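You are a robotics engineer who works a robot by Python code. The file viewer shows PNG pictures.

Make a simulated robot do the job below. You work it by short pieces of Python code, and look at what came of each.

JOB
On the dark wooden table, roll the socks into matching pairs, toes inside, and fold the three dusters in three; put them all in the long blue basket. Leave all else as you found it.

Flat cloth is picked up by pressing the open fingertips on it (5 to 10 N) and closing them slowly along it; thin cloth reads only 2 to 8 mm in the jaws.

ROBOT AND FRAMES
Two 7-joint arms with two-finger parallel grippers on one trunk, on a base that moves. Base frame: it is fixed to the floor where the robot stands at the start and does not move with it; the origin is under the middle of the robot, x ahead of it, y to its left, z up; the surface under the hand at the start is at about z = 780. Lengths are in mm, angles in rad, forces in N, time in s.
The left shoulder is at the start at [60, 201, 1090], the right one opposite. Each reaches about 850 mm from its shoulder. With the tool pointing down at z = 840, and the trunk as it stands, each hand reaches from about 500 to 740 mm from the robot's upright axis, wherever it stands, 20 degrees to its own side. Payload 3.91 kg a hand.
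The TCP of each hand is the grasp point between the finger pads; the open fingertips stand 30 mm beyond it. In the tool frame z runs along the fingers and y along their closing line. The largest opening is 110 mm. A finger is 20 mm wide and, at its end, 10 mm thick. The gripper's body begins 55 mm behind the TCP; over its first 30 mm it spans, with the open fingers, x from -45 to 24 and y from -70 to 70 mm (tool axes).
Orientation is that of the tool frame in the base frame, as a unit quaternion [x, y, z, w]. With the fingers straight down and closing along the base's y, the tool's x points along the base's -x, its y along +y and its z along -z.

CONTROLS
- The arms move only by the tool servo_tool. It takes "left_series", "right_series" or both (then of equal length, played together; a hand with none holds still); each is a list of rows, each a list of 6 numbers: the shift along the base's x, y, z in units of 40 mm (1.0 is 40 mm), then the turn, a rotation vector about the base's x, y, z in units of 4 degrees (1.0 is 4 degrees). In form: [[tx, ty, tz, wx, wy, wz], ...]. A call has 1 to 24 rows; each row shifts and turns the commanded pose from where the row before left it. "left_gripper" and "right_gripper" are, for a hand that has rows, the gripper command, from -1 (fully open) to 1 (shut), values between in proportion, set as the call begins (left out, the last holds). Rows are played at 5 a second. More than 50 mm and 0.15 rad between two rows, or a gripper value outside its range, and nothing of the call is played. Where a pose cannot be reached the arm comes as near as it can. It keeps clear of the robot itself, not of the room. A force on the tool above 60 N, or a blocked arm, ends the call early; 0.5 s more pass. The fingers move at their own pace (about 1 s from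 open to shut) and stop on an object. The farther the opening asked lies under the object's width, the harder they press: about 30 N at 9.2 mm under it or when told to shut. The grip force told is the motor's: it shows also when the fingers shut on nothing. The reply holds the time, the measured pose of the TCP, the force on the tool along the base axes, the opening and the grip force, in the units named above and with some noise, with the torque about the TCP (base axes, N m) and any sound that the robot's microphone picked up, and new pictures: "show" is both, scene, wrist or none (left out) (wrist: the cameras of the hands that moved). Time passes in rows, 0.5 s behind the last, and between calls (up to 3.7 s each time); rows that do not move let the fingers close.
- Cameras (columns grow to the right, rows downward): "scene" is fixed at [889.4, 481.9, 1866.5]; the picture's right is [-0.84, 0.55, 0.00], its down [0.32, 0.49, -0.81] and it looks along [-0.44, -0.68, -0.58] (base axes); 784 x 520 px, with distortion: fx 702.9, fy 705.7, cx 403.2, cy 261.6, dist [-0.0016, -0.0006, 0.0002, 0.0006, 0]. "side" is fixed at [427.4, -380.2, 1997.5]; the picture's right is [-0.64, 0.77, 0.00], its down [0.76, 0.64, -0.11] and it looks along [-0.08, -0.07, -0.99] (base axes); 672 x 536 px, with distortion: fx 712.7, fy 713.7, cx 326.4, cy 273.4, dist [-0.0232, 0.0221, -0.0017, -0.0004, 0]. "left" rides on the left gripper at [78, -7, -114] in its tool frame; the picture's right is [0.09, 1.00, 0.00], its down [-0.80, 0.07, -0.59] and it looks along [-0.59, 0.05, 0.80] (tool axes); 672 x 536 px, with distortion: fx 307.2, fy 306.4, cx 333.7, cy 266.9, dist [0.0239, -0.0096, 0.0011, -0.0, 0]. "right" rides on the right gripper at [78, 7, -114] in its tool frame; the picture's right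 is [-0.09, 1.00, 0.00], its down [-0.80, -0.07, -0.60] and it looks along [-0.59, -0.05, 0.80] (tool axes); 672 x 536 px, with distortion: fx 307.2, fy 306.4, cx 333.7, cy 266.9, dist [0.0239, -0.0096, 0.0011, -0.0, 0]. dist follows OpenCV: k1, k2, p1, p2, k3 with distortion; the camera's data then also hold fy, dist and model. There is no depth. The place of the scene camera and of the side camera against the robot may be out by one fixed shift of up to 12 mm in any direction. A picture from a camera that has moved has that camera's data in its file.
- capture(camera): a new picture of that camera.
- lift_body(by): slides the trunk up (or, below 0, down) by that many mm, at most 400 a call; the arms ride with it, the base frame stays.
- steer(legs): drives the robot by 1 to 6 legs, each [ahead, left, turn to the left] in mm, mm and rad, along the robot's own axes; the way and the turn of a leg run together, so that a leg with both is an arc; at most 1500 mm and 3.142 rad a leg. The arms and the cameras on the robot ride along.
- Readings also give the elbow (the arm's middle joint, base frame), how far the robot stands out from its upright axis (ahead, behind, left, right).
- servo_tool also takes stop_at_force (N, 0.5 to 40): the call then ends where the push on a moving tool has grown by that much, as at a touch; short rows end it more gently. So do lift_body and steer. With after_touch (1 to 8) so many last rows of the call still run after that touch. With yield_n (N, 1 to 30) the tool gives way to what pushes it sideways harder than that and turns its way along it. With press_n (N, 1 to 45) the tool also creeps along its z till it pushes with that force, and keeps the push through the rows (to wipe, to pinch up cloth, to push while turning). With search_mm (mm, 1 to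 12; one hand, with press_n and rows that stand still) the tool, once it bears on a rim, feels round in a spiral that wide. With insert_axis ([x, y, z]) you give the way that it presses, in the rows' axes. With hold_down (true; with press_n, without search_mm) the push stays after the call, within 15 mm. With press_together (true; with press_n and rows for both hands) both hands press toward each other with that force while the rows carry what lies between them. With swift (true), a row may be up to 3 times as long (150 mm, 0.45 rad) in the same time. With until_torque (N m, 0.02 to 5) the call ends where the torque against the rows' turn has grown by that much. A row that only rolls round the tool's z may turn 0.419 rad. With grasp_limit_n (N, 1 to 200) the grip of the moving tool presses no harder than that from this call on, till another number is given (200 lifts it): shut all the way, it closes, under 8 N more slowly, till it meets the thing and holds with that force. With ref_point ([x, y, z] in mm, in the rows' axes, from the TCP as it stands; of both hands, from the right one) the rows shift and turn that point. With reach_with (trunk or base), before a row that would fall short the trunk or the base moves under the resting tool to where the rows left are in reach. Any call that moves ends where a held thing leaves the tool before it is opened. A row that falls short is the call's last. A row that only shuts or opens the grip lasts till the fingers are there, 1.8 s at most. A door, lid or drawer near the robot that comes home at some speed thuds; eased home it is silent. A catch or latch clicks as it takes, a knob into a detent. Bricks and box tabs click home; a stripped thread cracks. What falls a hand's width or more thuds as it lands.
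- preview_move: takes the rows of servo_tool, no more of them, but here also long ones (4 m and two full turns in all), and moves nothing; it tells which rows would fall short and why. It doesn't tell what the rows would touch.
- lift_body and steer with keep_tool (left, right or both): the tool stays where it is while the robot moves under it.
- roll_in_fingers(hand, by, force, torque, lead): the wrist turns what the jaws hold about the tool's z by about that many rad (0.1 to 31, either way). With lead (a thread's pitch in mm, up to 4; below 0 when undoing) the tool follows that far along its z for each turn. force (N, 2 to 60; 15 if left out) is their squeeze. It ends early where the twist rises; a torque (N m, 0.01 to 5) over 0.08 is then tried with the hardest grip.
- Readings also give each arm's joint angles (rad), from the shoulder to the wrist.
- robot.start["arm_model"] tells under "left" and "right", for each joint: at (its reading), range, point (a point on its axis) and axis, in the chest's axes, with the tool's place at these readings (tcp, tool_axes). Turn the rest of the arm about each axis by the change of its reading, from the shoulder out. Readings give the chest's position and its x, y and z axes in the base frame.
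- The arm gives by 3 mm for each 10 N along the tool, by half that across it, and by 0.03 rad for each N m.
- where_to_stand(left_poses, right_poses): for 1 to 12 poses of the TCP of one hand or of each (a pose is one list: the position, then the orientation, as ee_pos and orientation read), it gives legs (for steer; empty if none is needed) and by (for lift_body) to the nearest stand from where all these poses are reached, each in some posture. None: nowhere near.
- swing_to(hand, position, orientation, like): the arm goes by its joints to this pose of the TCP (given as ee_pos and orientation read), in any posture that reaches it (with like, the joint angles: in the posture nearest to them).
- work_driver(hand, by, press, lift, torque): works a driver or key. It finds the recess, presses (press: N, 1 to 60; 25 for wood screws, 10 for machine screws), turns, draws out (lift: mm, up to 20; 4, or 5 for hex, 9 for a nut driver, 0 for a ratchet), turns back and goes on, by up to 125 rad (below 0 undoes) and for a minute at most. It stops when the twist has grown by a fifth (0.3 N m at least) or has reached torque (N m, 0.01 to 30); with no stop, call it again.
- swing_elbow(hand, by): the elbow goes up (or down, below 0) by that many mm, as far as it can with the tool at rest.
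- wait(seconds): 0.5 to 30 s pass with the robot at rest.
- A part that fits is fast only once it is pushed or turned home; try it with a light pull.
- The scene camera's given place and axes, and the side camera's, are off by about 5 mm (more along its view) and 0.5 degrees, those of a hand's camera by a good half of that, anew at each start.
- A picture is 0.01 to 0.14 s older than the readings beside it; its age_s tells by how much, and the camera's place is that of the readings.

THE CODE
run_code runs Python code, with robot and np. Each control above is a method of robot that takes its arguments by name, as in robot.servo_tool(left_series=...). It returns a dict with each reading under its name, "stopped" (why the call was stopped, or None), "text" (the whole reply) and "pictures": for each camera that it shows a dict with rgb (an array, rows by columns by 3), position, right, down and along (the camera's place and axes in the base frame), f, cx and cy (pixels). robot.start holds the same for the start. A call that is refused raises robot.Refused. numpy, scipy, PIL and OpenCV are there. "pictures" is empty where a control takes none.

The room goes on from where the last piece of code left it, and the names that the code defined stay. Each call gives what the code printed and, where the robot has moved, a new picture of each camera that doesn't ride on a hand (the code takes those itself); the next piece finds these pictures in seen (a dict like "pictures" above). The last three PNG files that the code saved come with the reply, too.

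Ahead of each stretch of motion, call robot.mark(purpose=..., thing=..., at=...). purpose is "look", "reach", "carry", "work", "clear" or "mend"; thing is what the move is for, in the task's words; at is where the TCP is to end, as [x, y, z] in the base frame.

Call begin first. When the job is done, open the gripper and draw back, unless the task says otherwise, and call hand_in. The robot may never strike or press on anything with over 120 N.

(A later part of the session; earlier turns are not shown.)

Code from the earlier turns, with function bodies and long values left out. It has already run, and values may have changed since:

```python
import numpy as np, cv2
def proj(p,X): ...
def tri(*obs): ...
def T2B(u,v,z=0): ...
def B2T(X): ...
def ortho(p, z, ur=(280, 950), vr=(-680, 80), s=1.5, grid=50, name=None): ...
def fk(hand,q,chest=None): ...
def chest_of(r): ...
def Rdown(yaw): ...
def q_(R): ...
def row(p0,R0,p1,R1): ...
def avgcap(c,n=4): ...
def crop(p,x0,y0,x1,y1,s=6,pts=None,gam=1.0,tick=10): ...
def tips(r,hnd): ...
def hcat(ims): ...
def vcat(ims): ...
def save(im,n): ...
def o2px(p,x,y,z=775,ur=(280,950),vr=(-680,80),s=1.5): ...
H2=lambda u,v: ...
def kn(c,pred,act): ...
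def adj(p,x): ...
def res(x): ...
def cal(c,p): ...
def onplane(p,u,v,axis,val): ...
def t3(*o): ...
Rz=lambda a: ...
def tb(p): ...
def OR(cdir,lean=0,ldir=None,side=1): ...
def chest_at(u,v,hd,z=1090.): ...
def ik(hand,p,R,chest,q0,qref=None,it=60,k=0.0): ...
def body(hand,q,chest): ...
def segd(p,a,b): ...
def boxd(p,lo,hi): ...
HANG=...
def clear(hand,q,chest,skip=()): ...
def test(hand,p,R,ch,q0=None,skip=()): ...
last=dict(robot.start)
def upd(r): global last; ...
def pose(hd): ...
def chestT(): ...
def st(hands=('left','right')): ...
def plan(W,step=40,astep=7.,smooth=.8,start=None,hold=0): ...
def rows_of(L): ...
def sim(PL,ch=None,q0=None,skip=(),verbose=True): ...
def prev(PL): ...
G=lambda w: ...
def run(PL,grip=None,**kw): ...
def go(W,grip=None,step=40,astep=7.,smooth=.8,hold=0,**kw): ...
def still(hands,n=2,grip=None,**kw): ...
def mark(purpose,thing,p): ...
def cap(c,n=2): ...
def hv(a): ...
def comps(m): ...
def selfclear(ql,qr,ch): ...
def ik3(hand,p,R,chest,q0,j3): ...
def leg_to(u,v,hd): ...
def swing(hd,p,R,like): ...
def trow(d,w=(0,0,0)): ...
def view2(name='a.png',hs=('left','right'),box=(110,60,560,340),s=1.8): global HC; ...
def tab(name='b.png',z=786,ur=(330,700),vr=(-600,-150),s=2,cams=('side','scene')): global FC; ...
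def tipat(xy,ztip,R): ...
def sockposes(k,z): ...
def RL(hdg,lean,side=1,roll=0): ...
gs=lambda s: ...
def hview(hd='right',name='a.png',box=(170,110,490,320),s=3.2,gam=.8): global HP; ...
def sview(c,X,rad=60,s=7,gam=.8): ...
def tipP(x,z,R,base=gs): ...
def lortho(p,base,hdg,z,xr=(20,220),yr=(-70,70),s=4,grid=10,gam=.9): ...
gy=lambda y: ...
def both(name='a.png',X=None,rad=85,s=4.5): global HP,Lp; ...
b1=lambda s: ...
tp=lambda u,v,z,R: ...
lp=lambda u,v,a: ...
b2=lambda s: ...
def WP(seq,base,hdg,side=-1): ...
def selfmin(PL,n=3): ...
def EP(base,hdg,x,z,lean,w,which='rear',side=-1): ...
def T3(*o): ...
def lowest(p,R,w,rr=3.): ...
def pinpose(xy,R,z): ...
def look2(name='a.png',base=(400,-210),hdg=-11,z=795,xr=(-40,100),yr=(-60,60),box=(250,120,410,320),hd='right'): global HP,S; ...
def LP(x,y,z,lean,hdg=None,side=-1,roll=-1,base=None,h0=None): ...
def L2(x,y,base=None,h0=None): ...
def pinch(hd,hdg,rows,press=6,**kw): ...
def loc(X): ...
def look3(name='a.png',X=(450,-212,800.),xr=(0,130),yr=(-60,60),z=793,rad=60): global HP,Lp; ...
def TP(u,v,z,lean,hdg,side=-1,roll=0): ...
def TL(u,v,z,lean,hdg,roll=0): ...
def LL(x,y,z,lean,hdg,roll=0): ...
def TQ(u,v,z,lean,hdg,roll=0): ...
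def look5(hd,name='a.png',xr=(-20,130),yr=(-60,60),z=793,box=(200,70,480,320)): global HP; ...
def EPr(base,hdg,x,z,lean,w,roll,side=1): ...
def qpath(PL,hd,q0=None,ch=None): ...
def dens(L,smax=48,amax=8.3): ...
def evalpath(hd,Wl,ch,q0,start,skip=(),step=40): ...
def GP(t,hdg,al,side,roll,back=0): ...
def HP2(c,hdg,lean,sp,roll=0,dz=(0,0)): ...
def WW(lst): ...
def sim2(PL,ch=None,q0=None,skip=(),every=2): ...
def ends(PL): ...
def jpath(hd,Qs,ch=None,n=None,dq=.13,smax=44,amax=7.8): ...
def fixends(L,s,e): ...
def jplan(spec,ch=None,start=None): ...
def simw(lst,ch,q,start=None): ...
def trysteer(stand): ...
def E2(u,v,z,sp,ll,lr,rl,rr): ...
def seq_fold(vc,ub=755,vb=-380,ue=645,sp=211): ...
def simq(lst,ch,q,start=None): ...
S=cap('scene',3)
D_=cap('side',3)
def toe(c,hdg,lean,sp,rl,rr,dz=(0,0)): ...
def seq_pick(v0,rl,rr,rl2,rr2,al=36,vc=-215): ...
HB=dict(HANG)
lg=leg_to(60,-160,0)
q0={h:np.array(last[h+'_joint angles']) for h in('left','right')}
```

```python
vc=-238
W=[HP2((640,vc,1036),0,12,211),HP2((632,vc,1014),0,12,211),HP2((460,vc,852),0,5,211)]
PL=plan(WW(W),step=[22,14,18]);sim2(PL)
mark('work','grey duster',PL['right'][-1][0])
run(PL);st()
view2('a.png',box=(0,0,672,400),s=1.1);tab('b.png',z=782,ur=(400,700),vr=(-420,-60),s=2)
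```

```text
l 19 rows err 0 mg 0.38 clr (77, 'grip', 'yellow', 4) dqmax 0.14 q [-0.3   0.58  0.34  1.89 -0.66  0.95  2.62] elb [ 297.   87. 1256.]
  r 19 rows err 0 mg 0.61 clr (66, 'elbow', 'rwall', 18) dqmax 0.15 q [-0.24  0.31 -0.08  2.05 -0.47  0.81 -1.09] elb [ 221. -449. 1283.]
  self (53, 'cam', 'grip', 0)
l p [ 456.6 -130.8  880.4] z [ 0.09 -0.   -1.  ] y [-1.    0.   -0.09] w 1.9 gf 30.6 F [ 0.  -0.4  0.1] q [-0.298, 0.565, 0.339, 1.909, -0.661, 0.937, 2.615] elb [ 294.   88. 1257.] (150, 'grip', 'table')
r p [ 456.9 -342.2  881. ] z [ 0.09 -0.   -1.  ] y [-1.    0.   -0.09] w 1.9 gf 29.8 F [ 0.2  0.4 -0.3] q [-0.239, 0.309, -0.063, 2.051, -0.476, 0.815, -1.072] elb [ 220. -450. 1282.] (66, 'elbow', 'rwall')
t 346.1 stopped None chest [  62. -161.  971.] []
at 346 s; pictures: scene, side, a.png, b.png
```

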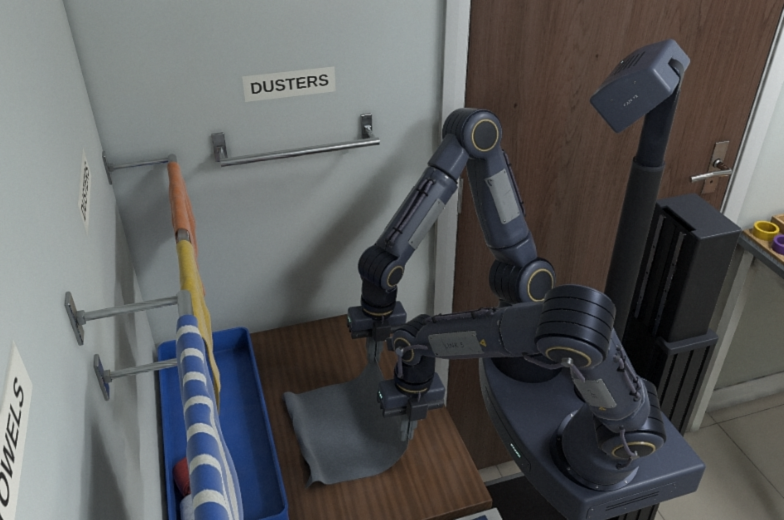

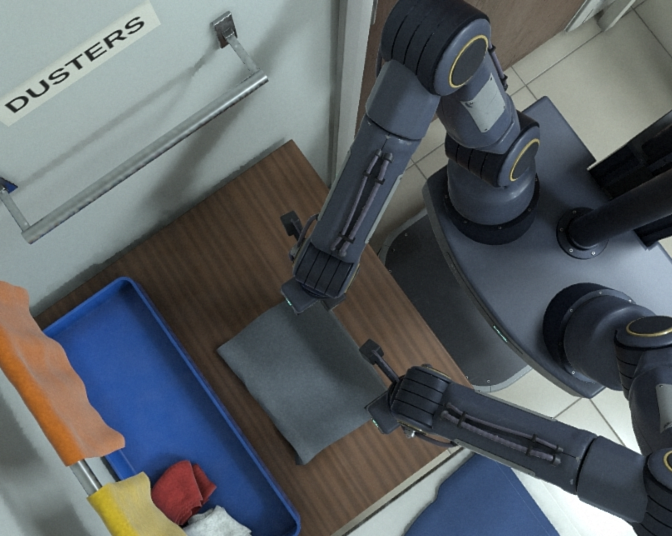

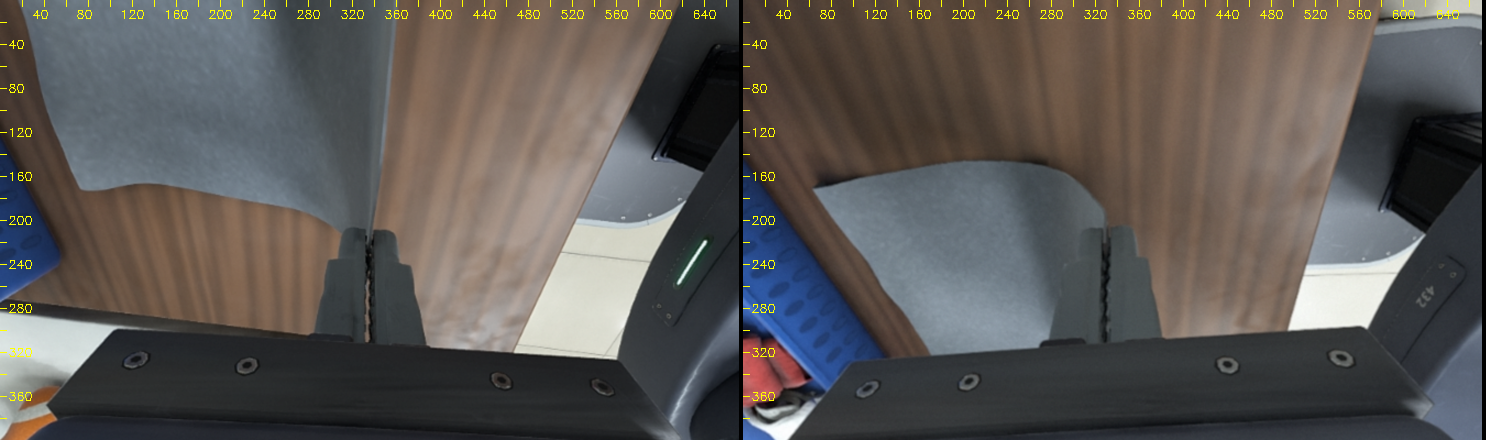

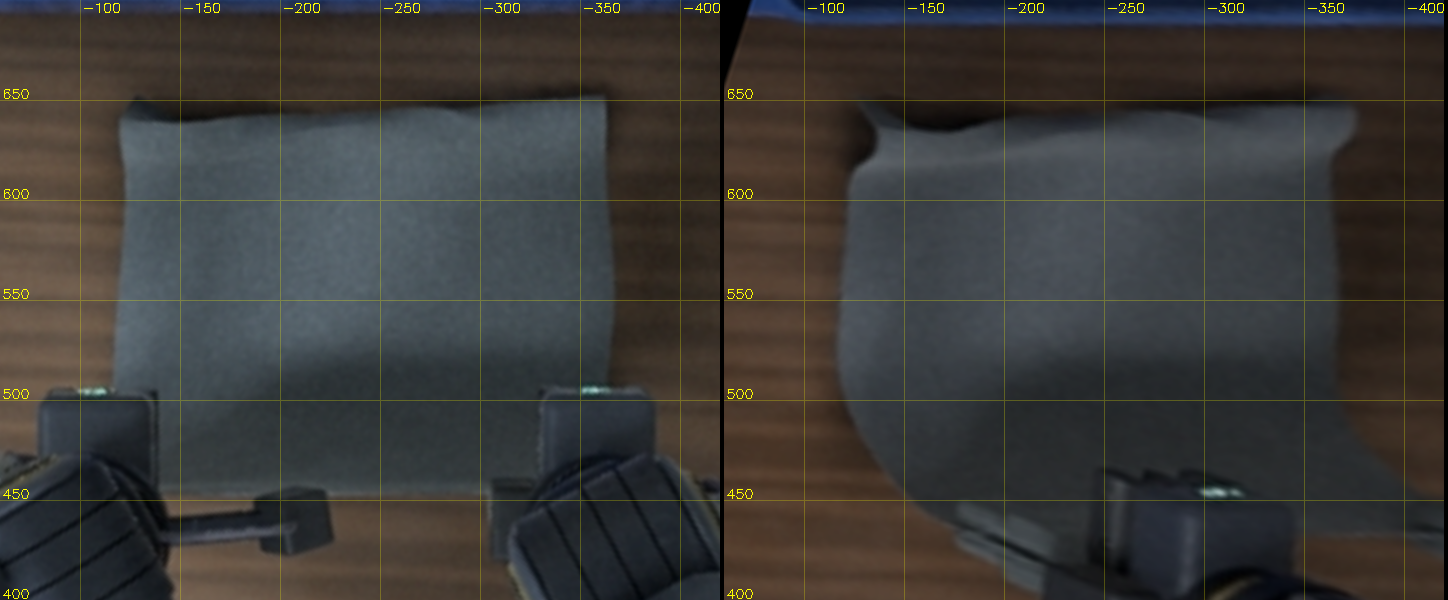

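```python
S=cap('scene',4);D_=cap('side',4);HC={h:cap(h,3) for h in('left','right')}
save(hcat([crop(S,270,370,430,500,6,gam=.7,tick=10),crop(D_,205,290,400,475,4.2,gam=.7,tick=10)]),'a.png')
save(hcat([crop(HC['left'],0,0,380,230,2.2,gam=.8,tick=20),crop(HC['right'],40,120,380,340,2.2,gam=.8,tick=20)]),'b.png')
```

```text
at 346 s; pictures: a.png, b.png
```

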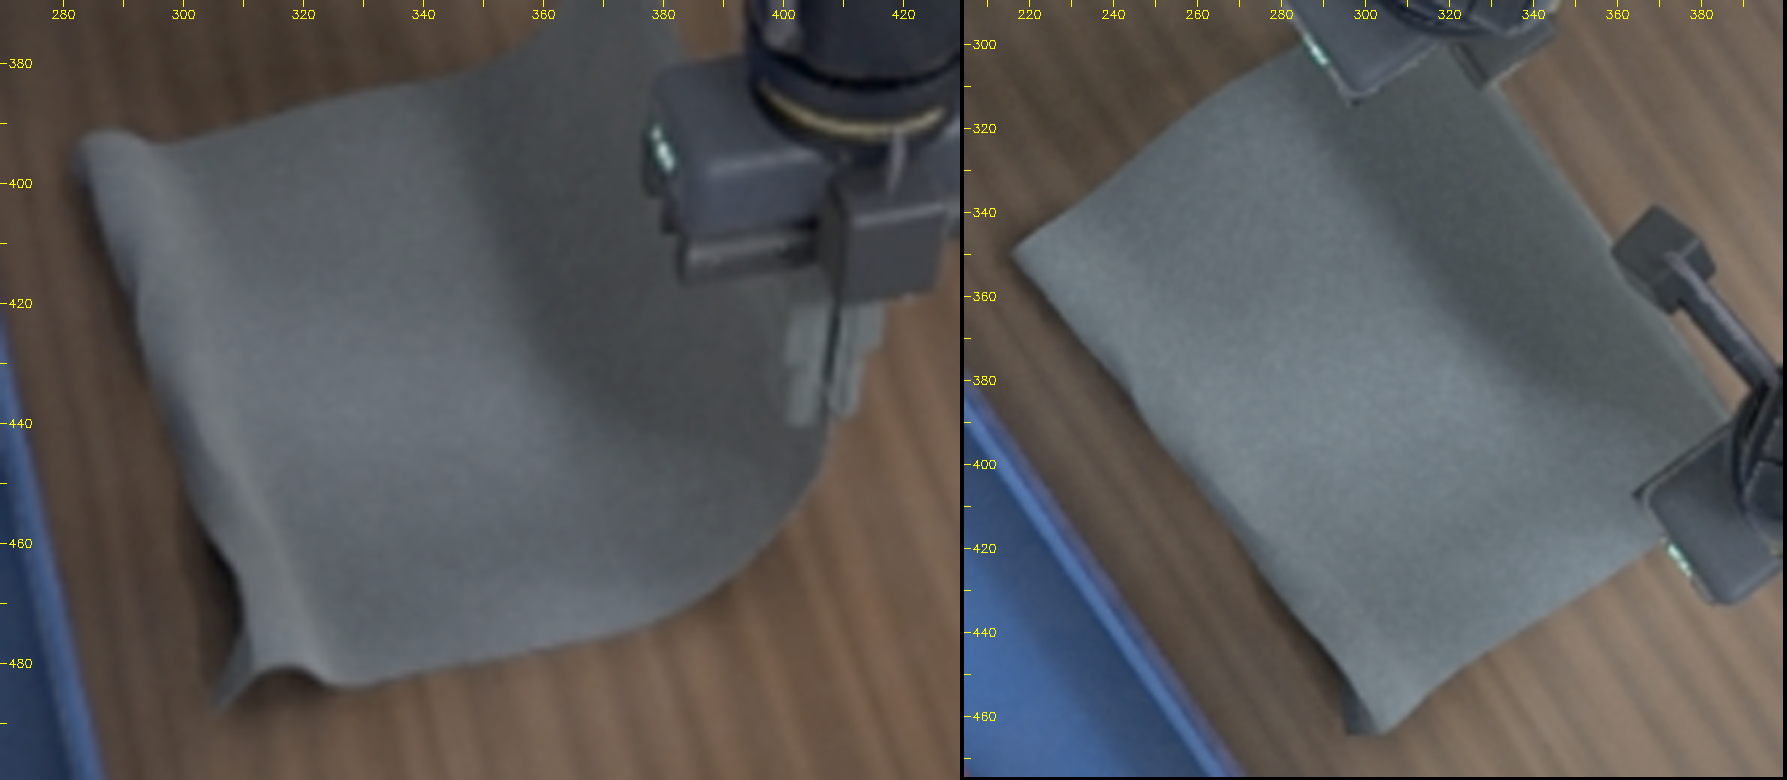

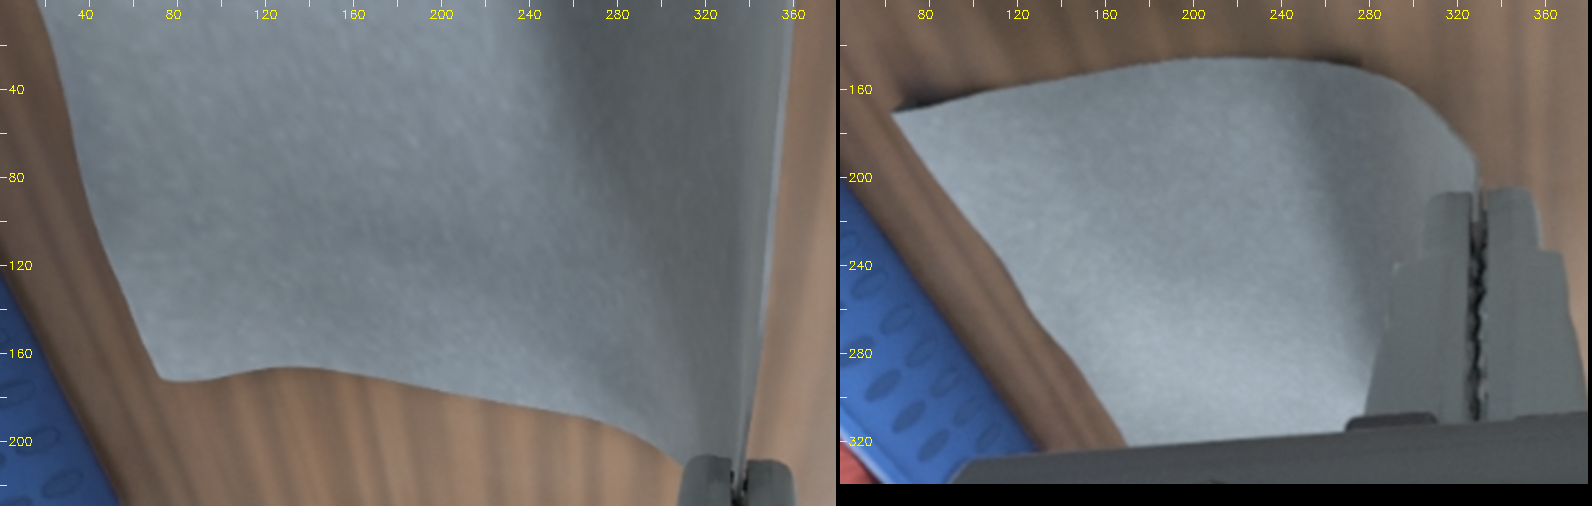

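```python
PL=plan(WW([HP2((422,vc,848),0,5,211)]),step=12,smooth=.6);sim2(PL)
mark('work','grey duster',PL['right'][-1][0])
run(PL);st()
S=cap('scene',4);D_=cap('side',4)
save(hcat([crop(S,270,370,440,500,6,gam=.7,tick=10),ortho(D_,782,(400,700),(-420,-60),2.4,50)]),'a.png')
```

```text
l 5 rows err 0 mg 0.3 clr (147, 'grip', 'table', 4) dqmax 0.03 q [-0.34  0.52  0.35  2.01 -0.66  0.9   2.7 ] elb [ 280.   89. 1265.]
  r 5 rows err 0 mg 0.48 clr (59, 'elbow', 'rwall', 5) dqmax 0.04 q [-0.26  0.23 -0.07  2.18 -0.5   0.78 -1.03] elb [ 195. -456. 1287.]
  self (63, 'cam', 'grip', 0)
l p [ 420.  -132.4  877.8] z [ 0.08  0.   -1.  ] y [-1.   -0.   -0.08] w 1.9 gf 30.0 F [-0.2 -0.1  0.2] q [-0.346, 0.518, 0.34, 2.014, -0.651, 0.906, 2.695] elb [ 279.   88. 1266.] (147, 'grip', 'table')
r p [ 420.3 -342.8  877.6] z [ 0.09 -0.   -1.  ] y [-1.    0.   -0.09] w 1.9 gf 29.9 F [ 0.   0.  -0.4] q [-0.258, 0.229, -0.063, 2.176, -0.501, 0.782, -1.023] elb [ 195. -457. 1287.] (59, 'elbow', 'rwall')
t 347.8 stopped None chest [  62. -161.  971.] []
at 348 s; pictures: scene, side, a.png
```

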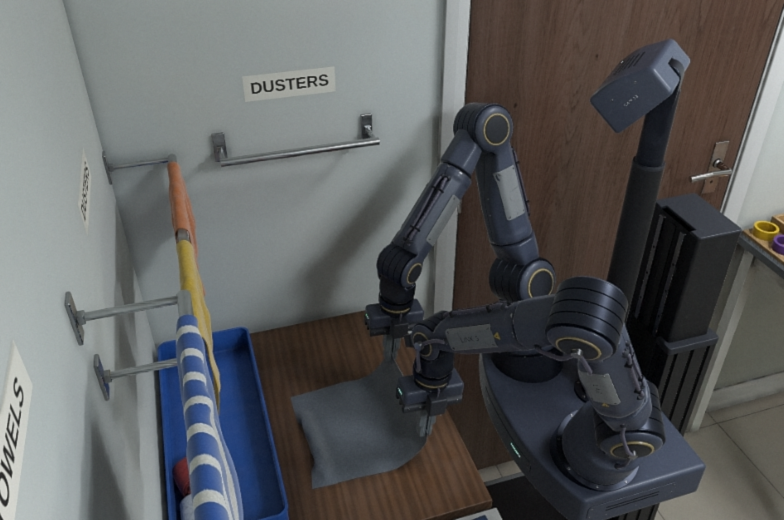

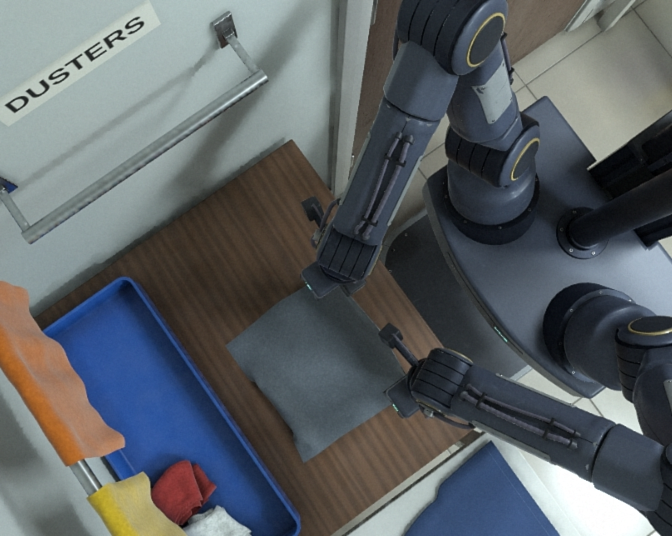

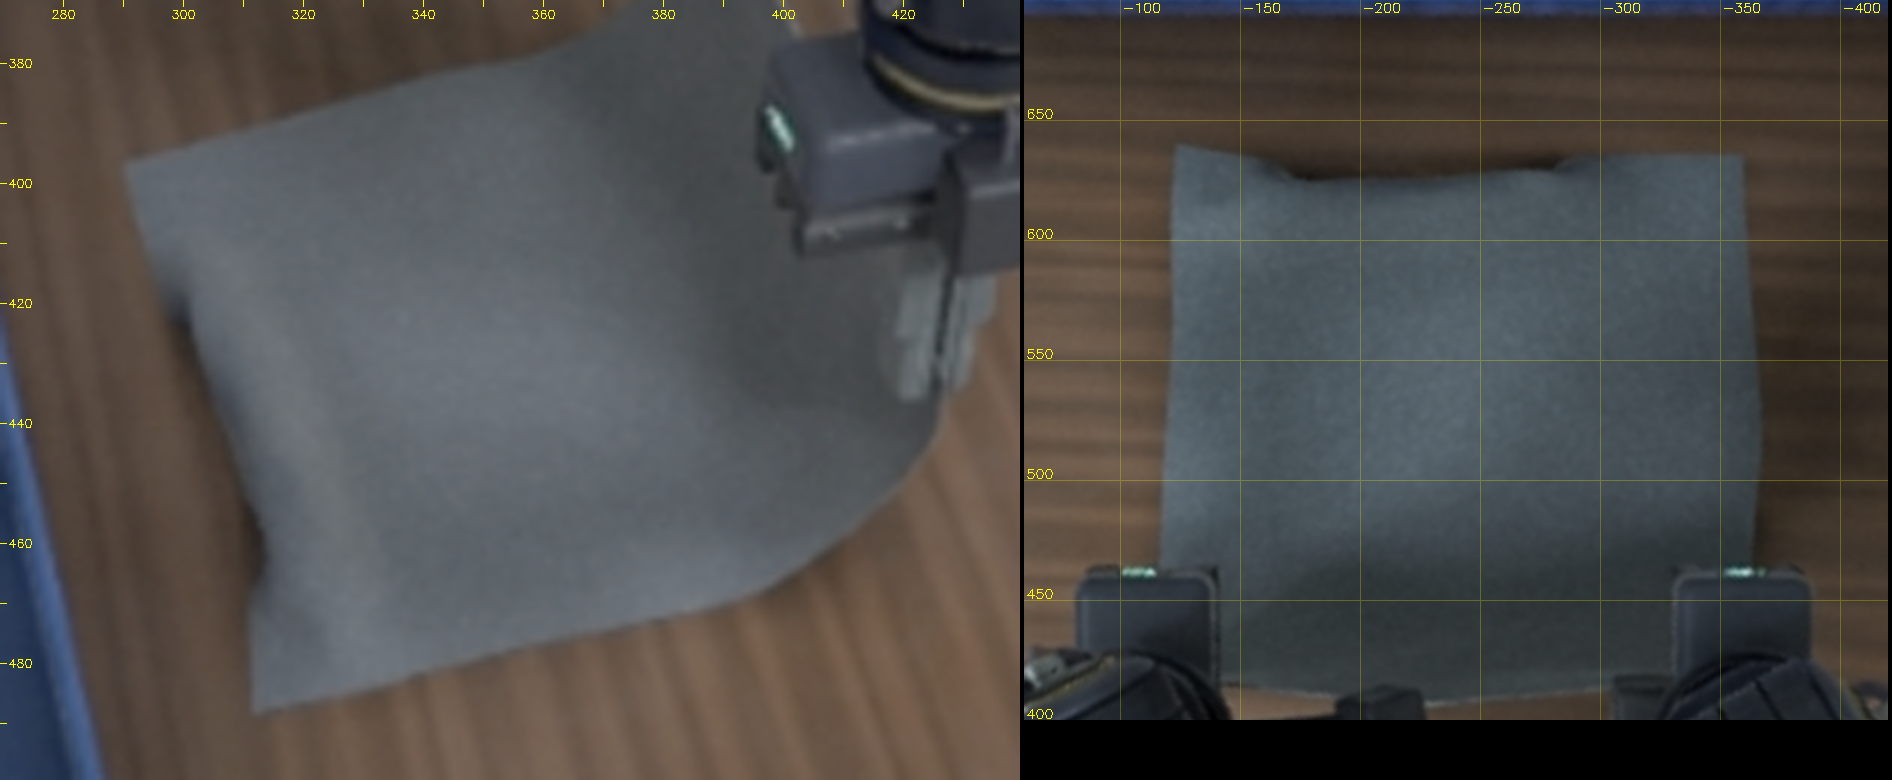

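```python
save(crop(S,370,400,450,490,11,gam=.6,tick=10),'a.png')
pts=[(311.5,488.5),(340,482),(370,475),(395,469),(410,460),(420,451),(425,442),(427,434)]
for vv in(-116,-120):
    X=np.array([onplane(S,u,v,1,vv) for u,v in pts]);print(X,np.linalg.norm(np.diff(X,axis=0),axis=1).sum())
print(onplane(S,311.5,488.5,2,782),onplane(S,290.5,396.5,2,782))
p,R=pose('left');print(proj(S,tb(p+30*R[:,2])))
```

```text
[[ 641.3 -116.   790.3]
 [ 588.2 -116.   787.5]
 [ 530.9 -116.   784.9]
 [ 482.1 -116.   783.2]
 [ 452.5 -116.   797.9]
 [ 433.1 -116.   816.3]
 [ 423.8 -116.   838.1]
 [ 420.5 -116.   859. ]] 264.00929089110195
[[ 640.8 -120.   784.9]
 [ 587.4 -120.   782.1]
 [ 529.9 -120.   779.5]
 [ 480.8 -120.   777.8]
 [ 451.1 -120.   792.6]
 [ 431.5 -120.   811.1]
 [ 422.2 -120.   833. ]
 [ 418.9 -120.   854. ]] 265.347365203885
[ 640.5 -122.2  782. ] [ 633.9 -359.2  782. ]
[[422.78241792 431.76236741]]
at 348 s; pictures: a.png
```

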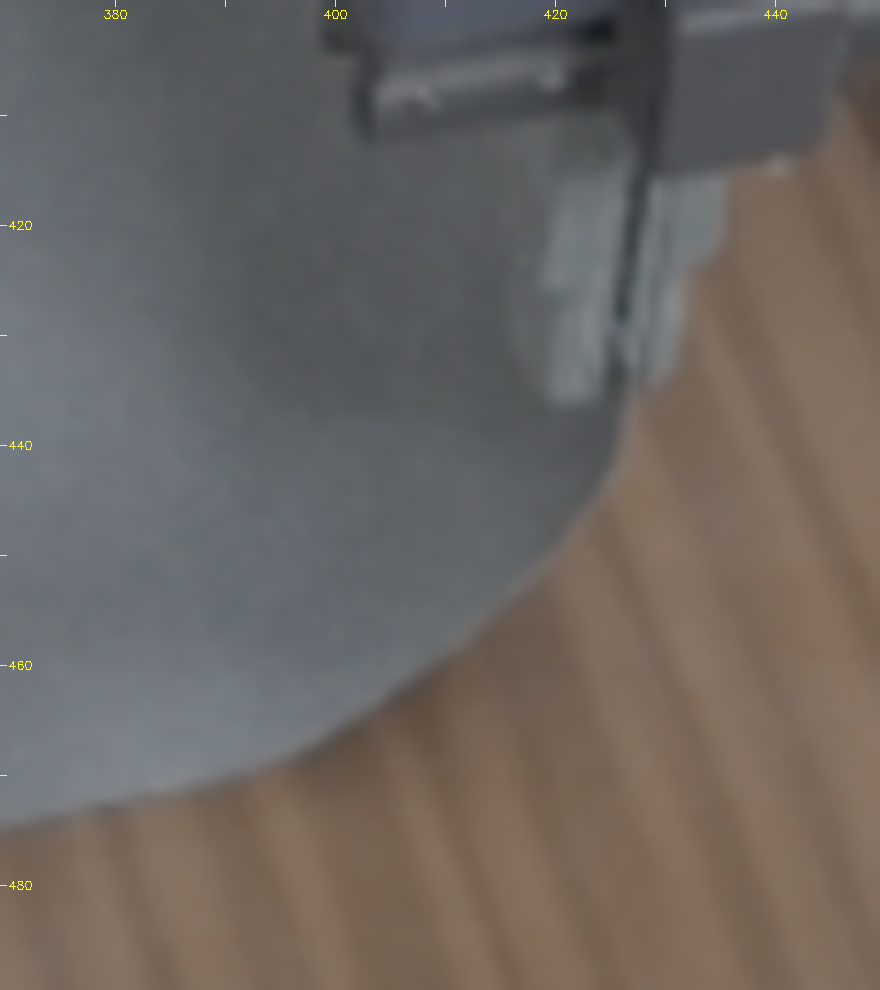

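```python
W=[HP2((455,vc,853),0,0,211),HP2((490,vc,846),0,-8,211),HP2((518,vc,823),0,-16,211),HP2((533,vc,794),0,-22,211)]
PL=plan(WW(W),step=14,smooth=.7);sim2(PL)
mark('work','grey duster',PL['right'][-1][0])
run(PL);st()
def lookd(ur=(400,700),vr=(-420,-60),box=(270,360,450,500),z=783,name='a.png'):
    global S,D_
    S=cap('scene',4);D_=cap('side',4)
    save(hcat([crop(S,*box,5.2,gam=.7,tick=10),ortho(D_,z,ur,vr,2.4,50)]),name)
lookd();view2('b.png',box=(130,40,530,340),s=1.9)
```

```text
l 13 rows err 0 mg 0.31 clr (61, 'grip', 'basket', 13) dqmax 0.08 q [-0.16  1.05  0.34  1.23 -0.44  1.43  2.23] elb [ 411.   56. 1144.]
  r 13 rows err 0 mg 0.48 clr (43, 'elbow', 'grail', 10) dqmax 0.08 q [-0.09  0.85 -0.04  1.37 -0.28  1.34 -1.33] elb [ 374. -417. 1188.]
  self (62, 'cam', 'grip', 0)
l p [ 543.8 -132.5  821.8] z [-0.37 -0.   -0.93] y [-0.93  0.    0.37] w 1.9 gf 29.7 F [ 0.3 -0.   0.2] q [-0.155, 1.035, 0.333, 1.251, -0.438, 1.417, 2.229] elb [ 408.   57. 1148.] (63, 'grip', 'basket')
r p [ 543.9 -343.6  822.1] z [-0.38 -0.   -0.93] y [-0.93 -0.    0.38] w 1.9 gf 29.8 F [-0.4  0.3 -0.6] q [-0.089, 0.843, -0.035, 1.388, -0.283, 1.34, -1.321] elb [ 372. -418. 1190.] (52, 'elbow', 'grail')
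t 350.8 stopped None chest [  63. -161.  970.] []
at 351 s; pictures: scene, side, a.png, b.png
```

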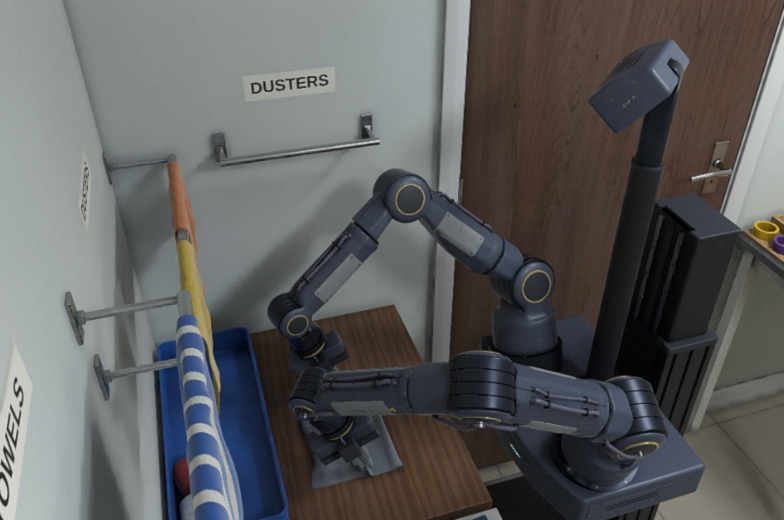

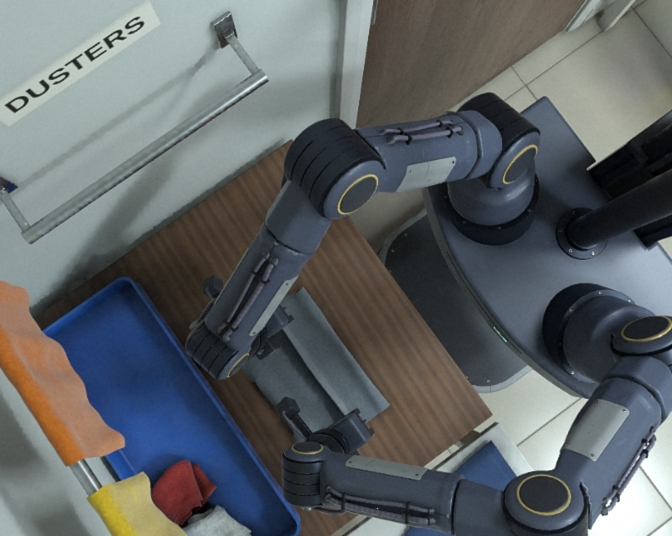

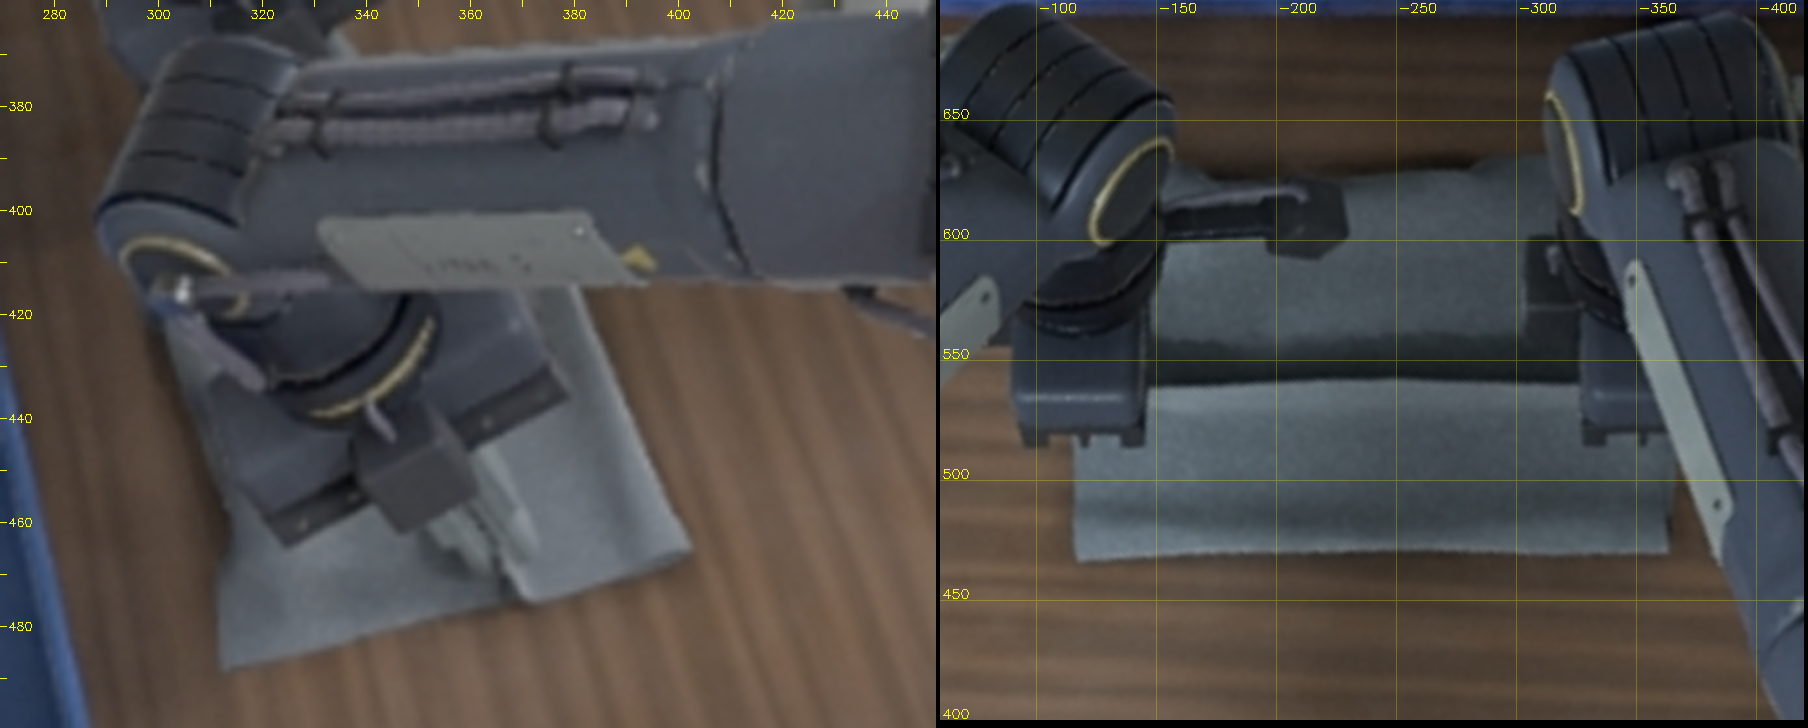

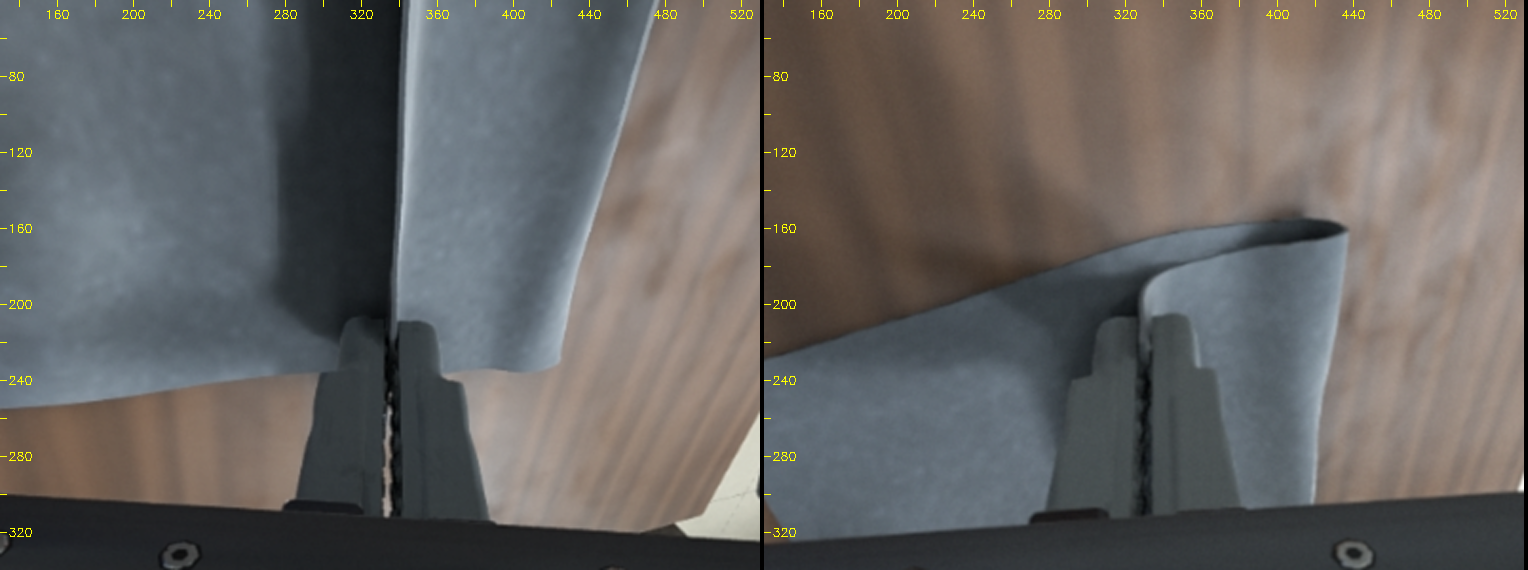

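```python
def HPc(l,r,z,lean,hdg=0): return {'left':TP(l[0],l[1],z,lean,hdg,-1),'right':TP(r[0],r[1],z,lean,hdg,-1)}
W=[HP2((560,vc,800),0,-12,211),HPc((605,-138),(601,-343),801,-3),HPc((622,-139),(617,-343),790,0)]
PL=plan(WW(W),step=15,smooth=.7);sim2(PL)
mark('clear','grey duster',pose('right')[0])
still(['left','right'],1,{'left':28,'right':28})
mark('reach','grey duster',PL['right'][-1][0])
run(PL);st()
lookd();view2('b.png',box=(130,40,530,340),s=1.9)
```

```text
l 7 rows err 0 mg 0.59 clr (41, 'grip', 'basket', 7) dqmax 0.07 q [-0.21  1.03  0.27  1.21 -0.62  1.14  2.27] elb [ 405.   44. 1155.]
  r 7 rows err 0 mg 0.66 clr (43, 'grip', 'basket', 7) dqmax 0.09 q [-0.11  0.82 -0.05  1.39 -0.37  0.99 -1.29] elb [ 367. -416. 1197.]
  self (56, 'cam', 'grip', 7)
l p [ 622.2 -138.5  820.1] z [-0.01  0.   -1.  ] y [-1.    0.    0.01] w 27.9 gf 0.0 F [ 0.1 -0.1  0. ] q [-0.206, 1.025, 0.278, 1.215, -0.621, 1.147, 2.269] elb [ 404.   45. 1156.] (42, 'grip', 'basket')
r p [ 617.4 -343.6  820. ] z [-0.  0. -1.] y [-1. -0.  0.] w 27.9 gf 0.0 F [ 0.  -0.1 -0.3] q [-0.105, 0.815, -0.047, 1.396, -0.377, 0.991, -1.288] elb [ 365. -418. 1198.] (44, 'grip', 'basket')
t 353.4 stopped None chest [  63. -161.  971.] []
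at 353 s; pictures: scene, side, a.png, b.png
```

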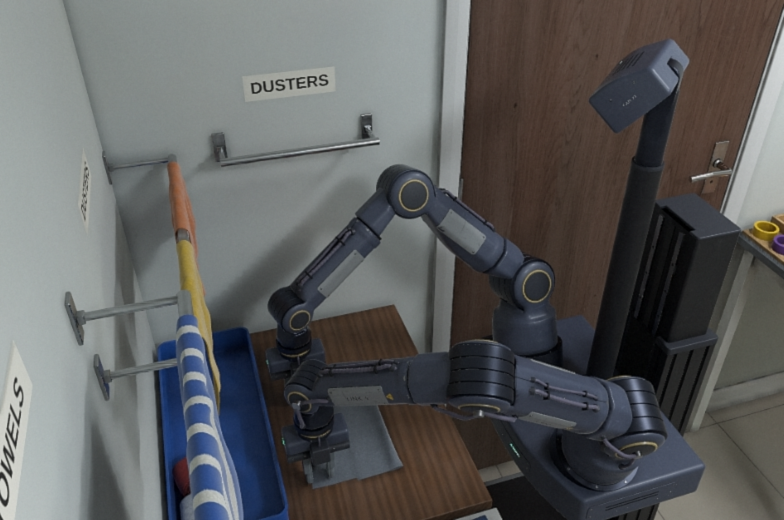

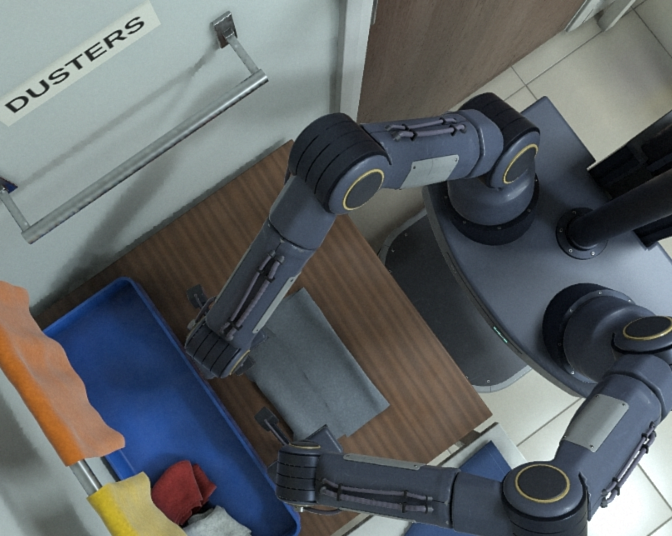

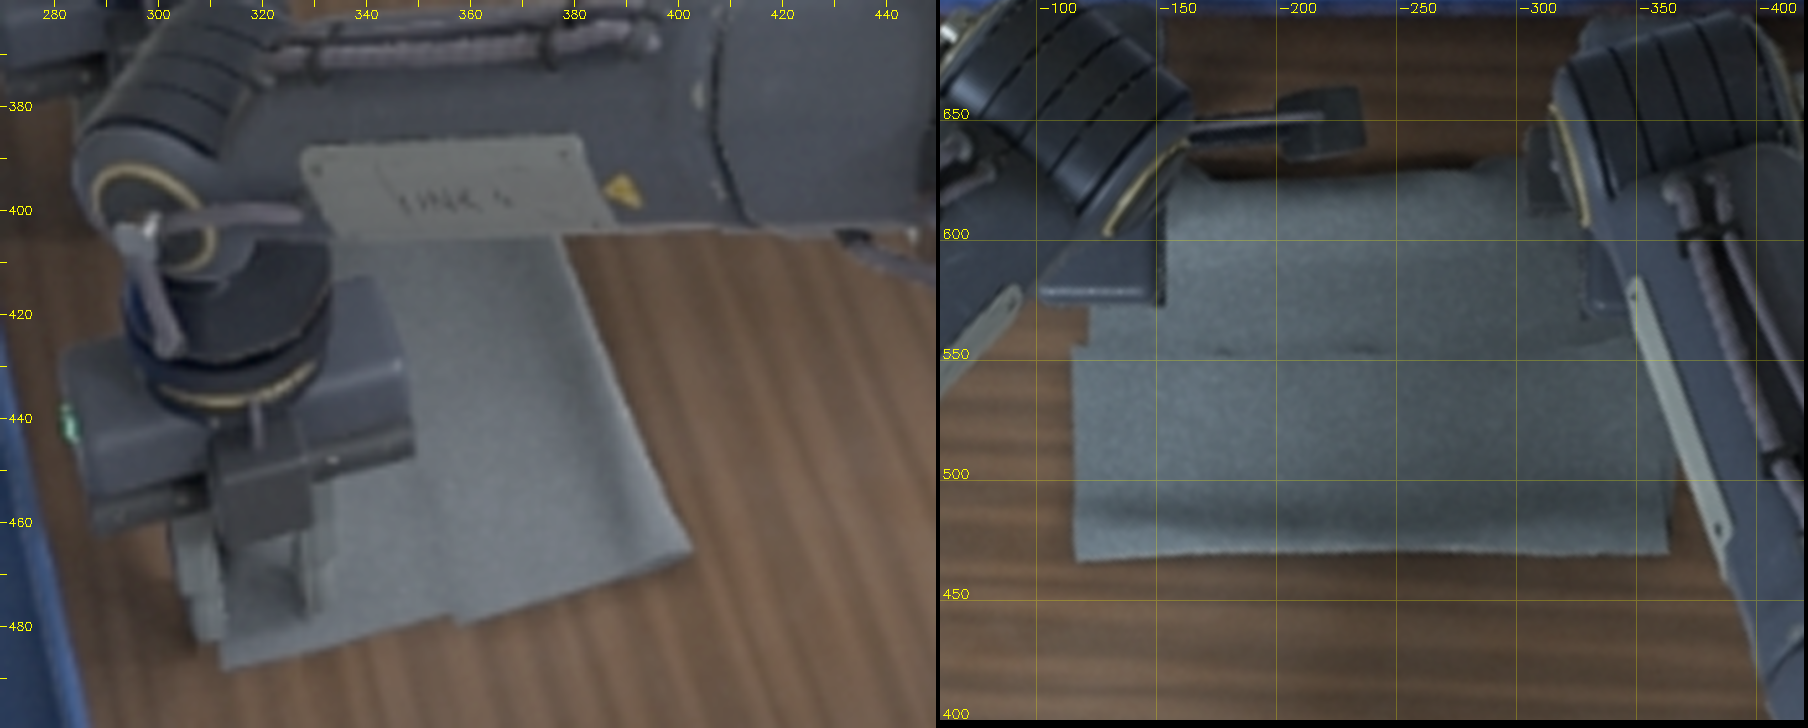

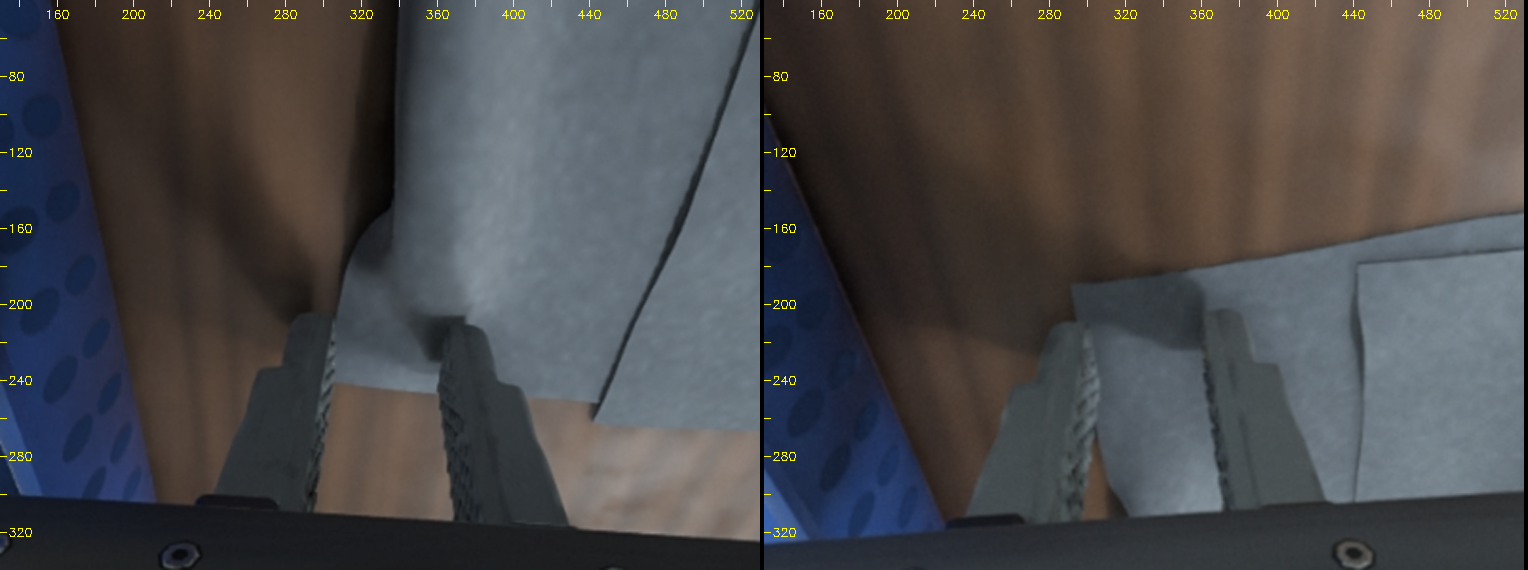

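```python
for hd,pp in(('left',[(305,240),(308,205),(313,178),(442,260),(447,252)]),('right',[(292,189),(298,225),(305,272),(321,310),(442,179),(441,300)])):
    print(hd,[onplane(HC[hd],u,v,2,783)[:2].tolist() for u,v in pp])
```

```text
left [[635.9, -123.3], [635.0, -145.2], [633.1, -160.2], [553.2, -116.1], [552.0, -122.0]]
right [[635.9, -362.1], [636.1, -341.2], [636.7, -308.4], [630.4, -275.2], [560.4, -360.9], [550.6, -277.7]]
at 353 s; pictures: none, as the robot has not moved
```

```python
def pinch2(hdg,rows,press=7,**kw):
    a={}
    for hd,h_ in hdg.items():
        a[hd+'_series']=[trow(d*hv(h_),np.zeros(3)) for d in rows];a[hd+'_gripper']=1.0
    return upd(robot.servo_tool(**a,press_n=press,**kw))
W=[HPc((617,-139),(617.5,-345),785,0)]
mark('reach','grey duster',W[0]['right'][0])
go(WW(W),step=10,smooth=.3)
mark('work','grey duster',W[0]['right'][0])
still(['left','right'],5,press_n=7);st()
view2('b.png',box=(220,120,480,300),s=3)
```

```text
l p [ 617.  -139.6  811.4] z [ 0. -0. -1.] y [-1.  0. -0.] w 27.9 gf 0.0 F [-0.3  0.3  8.9] q [-0.208, 1.026, 0.267, 1.248, -0.628, 1.107, 2.285] elb [ 404.   45. 1156.] (37, 'grip', 'basket')
r p [ 616.7 -344.4  811. ] z [ 0.  0. -1.] y [-1.  0. -0.] w 28.1 gf 0.5 F [-0.5 -0.4  8. ] q [-0.101, 0.829, -0.054, 1.405, -0.382, 0.962, -1.276] elb [ 368. -417. 1194.] (37, 'grip', 'basket')
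t 355.4 stopped None chest [  62. -161.  971.] []
at 355 s; pictures: scene, side, b.png
```

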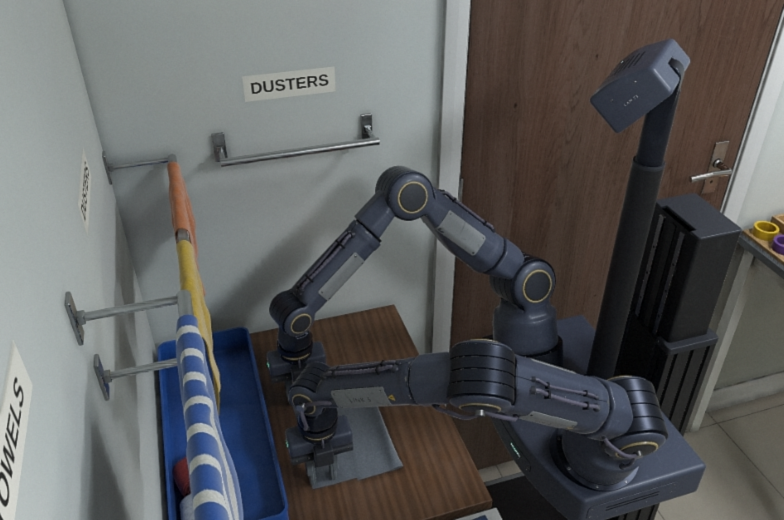

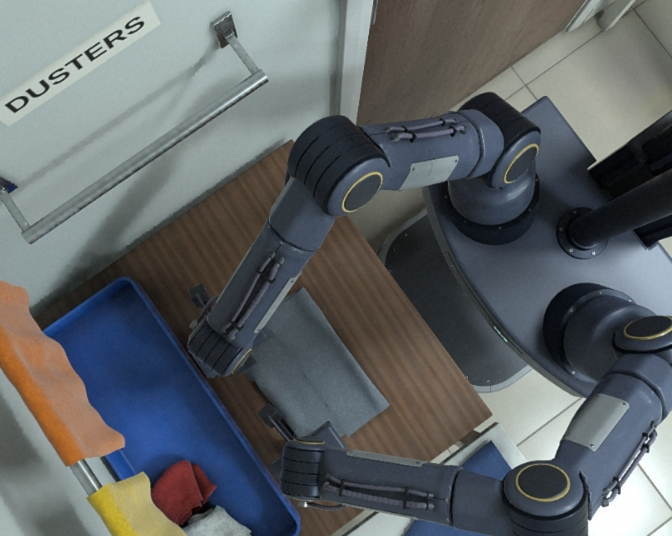

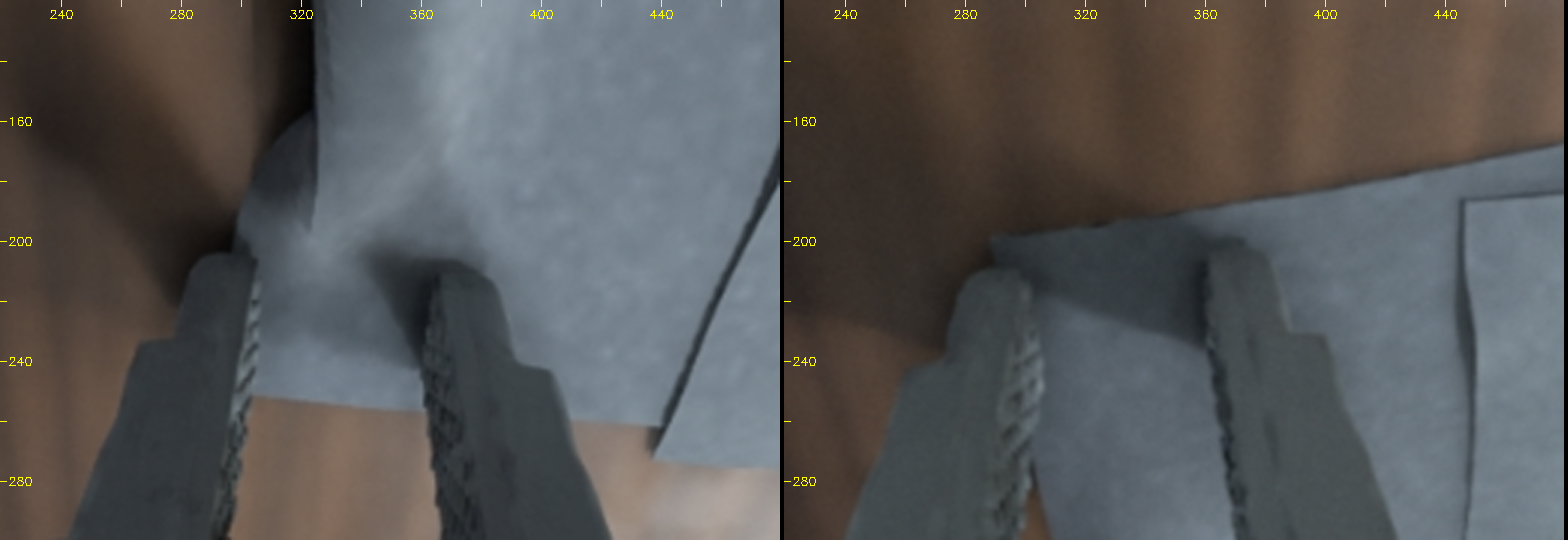

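```python
pinch2({'left':180,'right':180},[4,5,3,0,0],7);st()
view2('b.png',box=(220,120,480,300),s=3)
```

```text
l p [ 606.  -139.6  811.5] z [ 0.01 -0.   -1.  ] y [-1.   -0.   -0.01] w 2.2 gf 30.0 F [ 0.7 -0.1  8.4] q [-0.213, 0.998, 0.262, 1.307, -0.63, 1.075, 2.313] elb [ 399.   46. 1164.] (44, 'grip', 'basket')
r p [ 605.6 -344.1  811. ] z [ 0.01  0.   -1.  ] y [-1.    0.01 -0.01] w 0.0 gf 1.9 F [-0.   0.1  7.3] q [-0.106, 0.799, -0.058, 1.463, -0.389, 0.93, -1.26] elb [ 361. -419. 1201.] (44, 'grip', 'basket')
t 356.9 stopped None chest [  62. -161.  971.] []
at 357 s; pictures: scene, side, b.png
```

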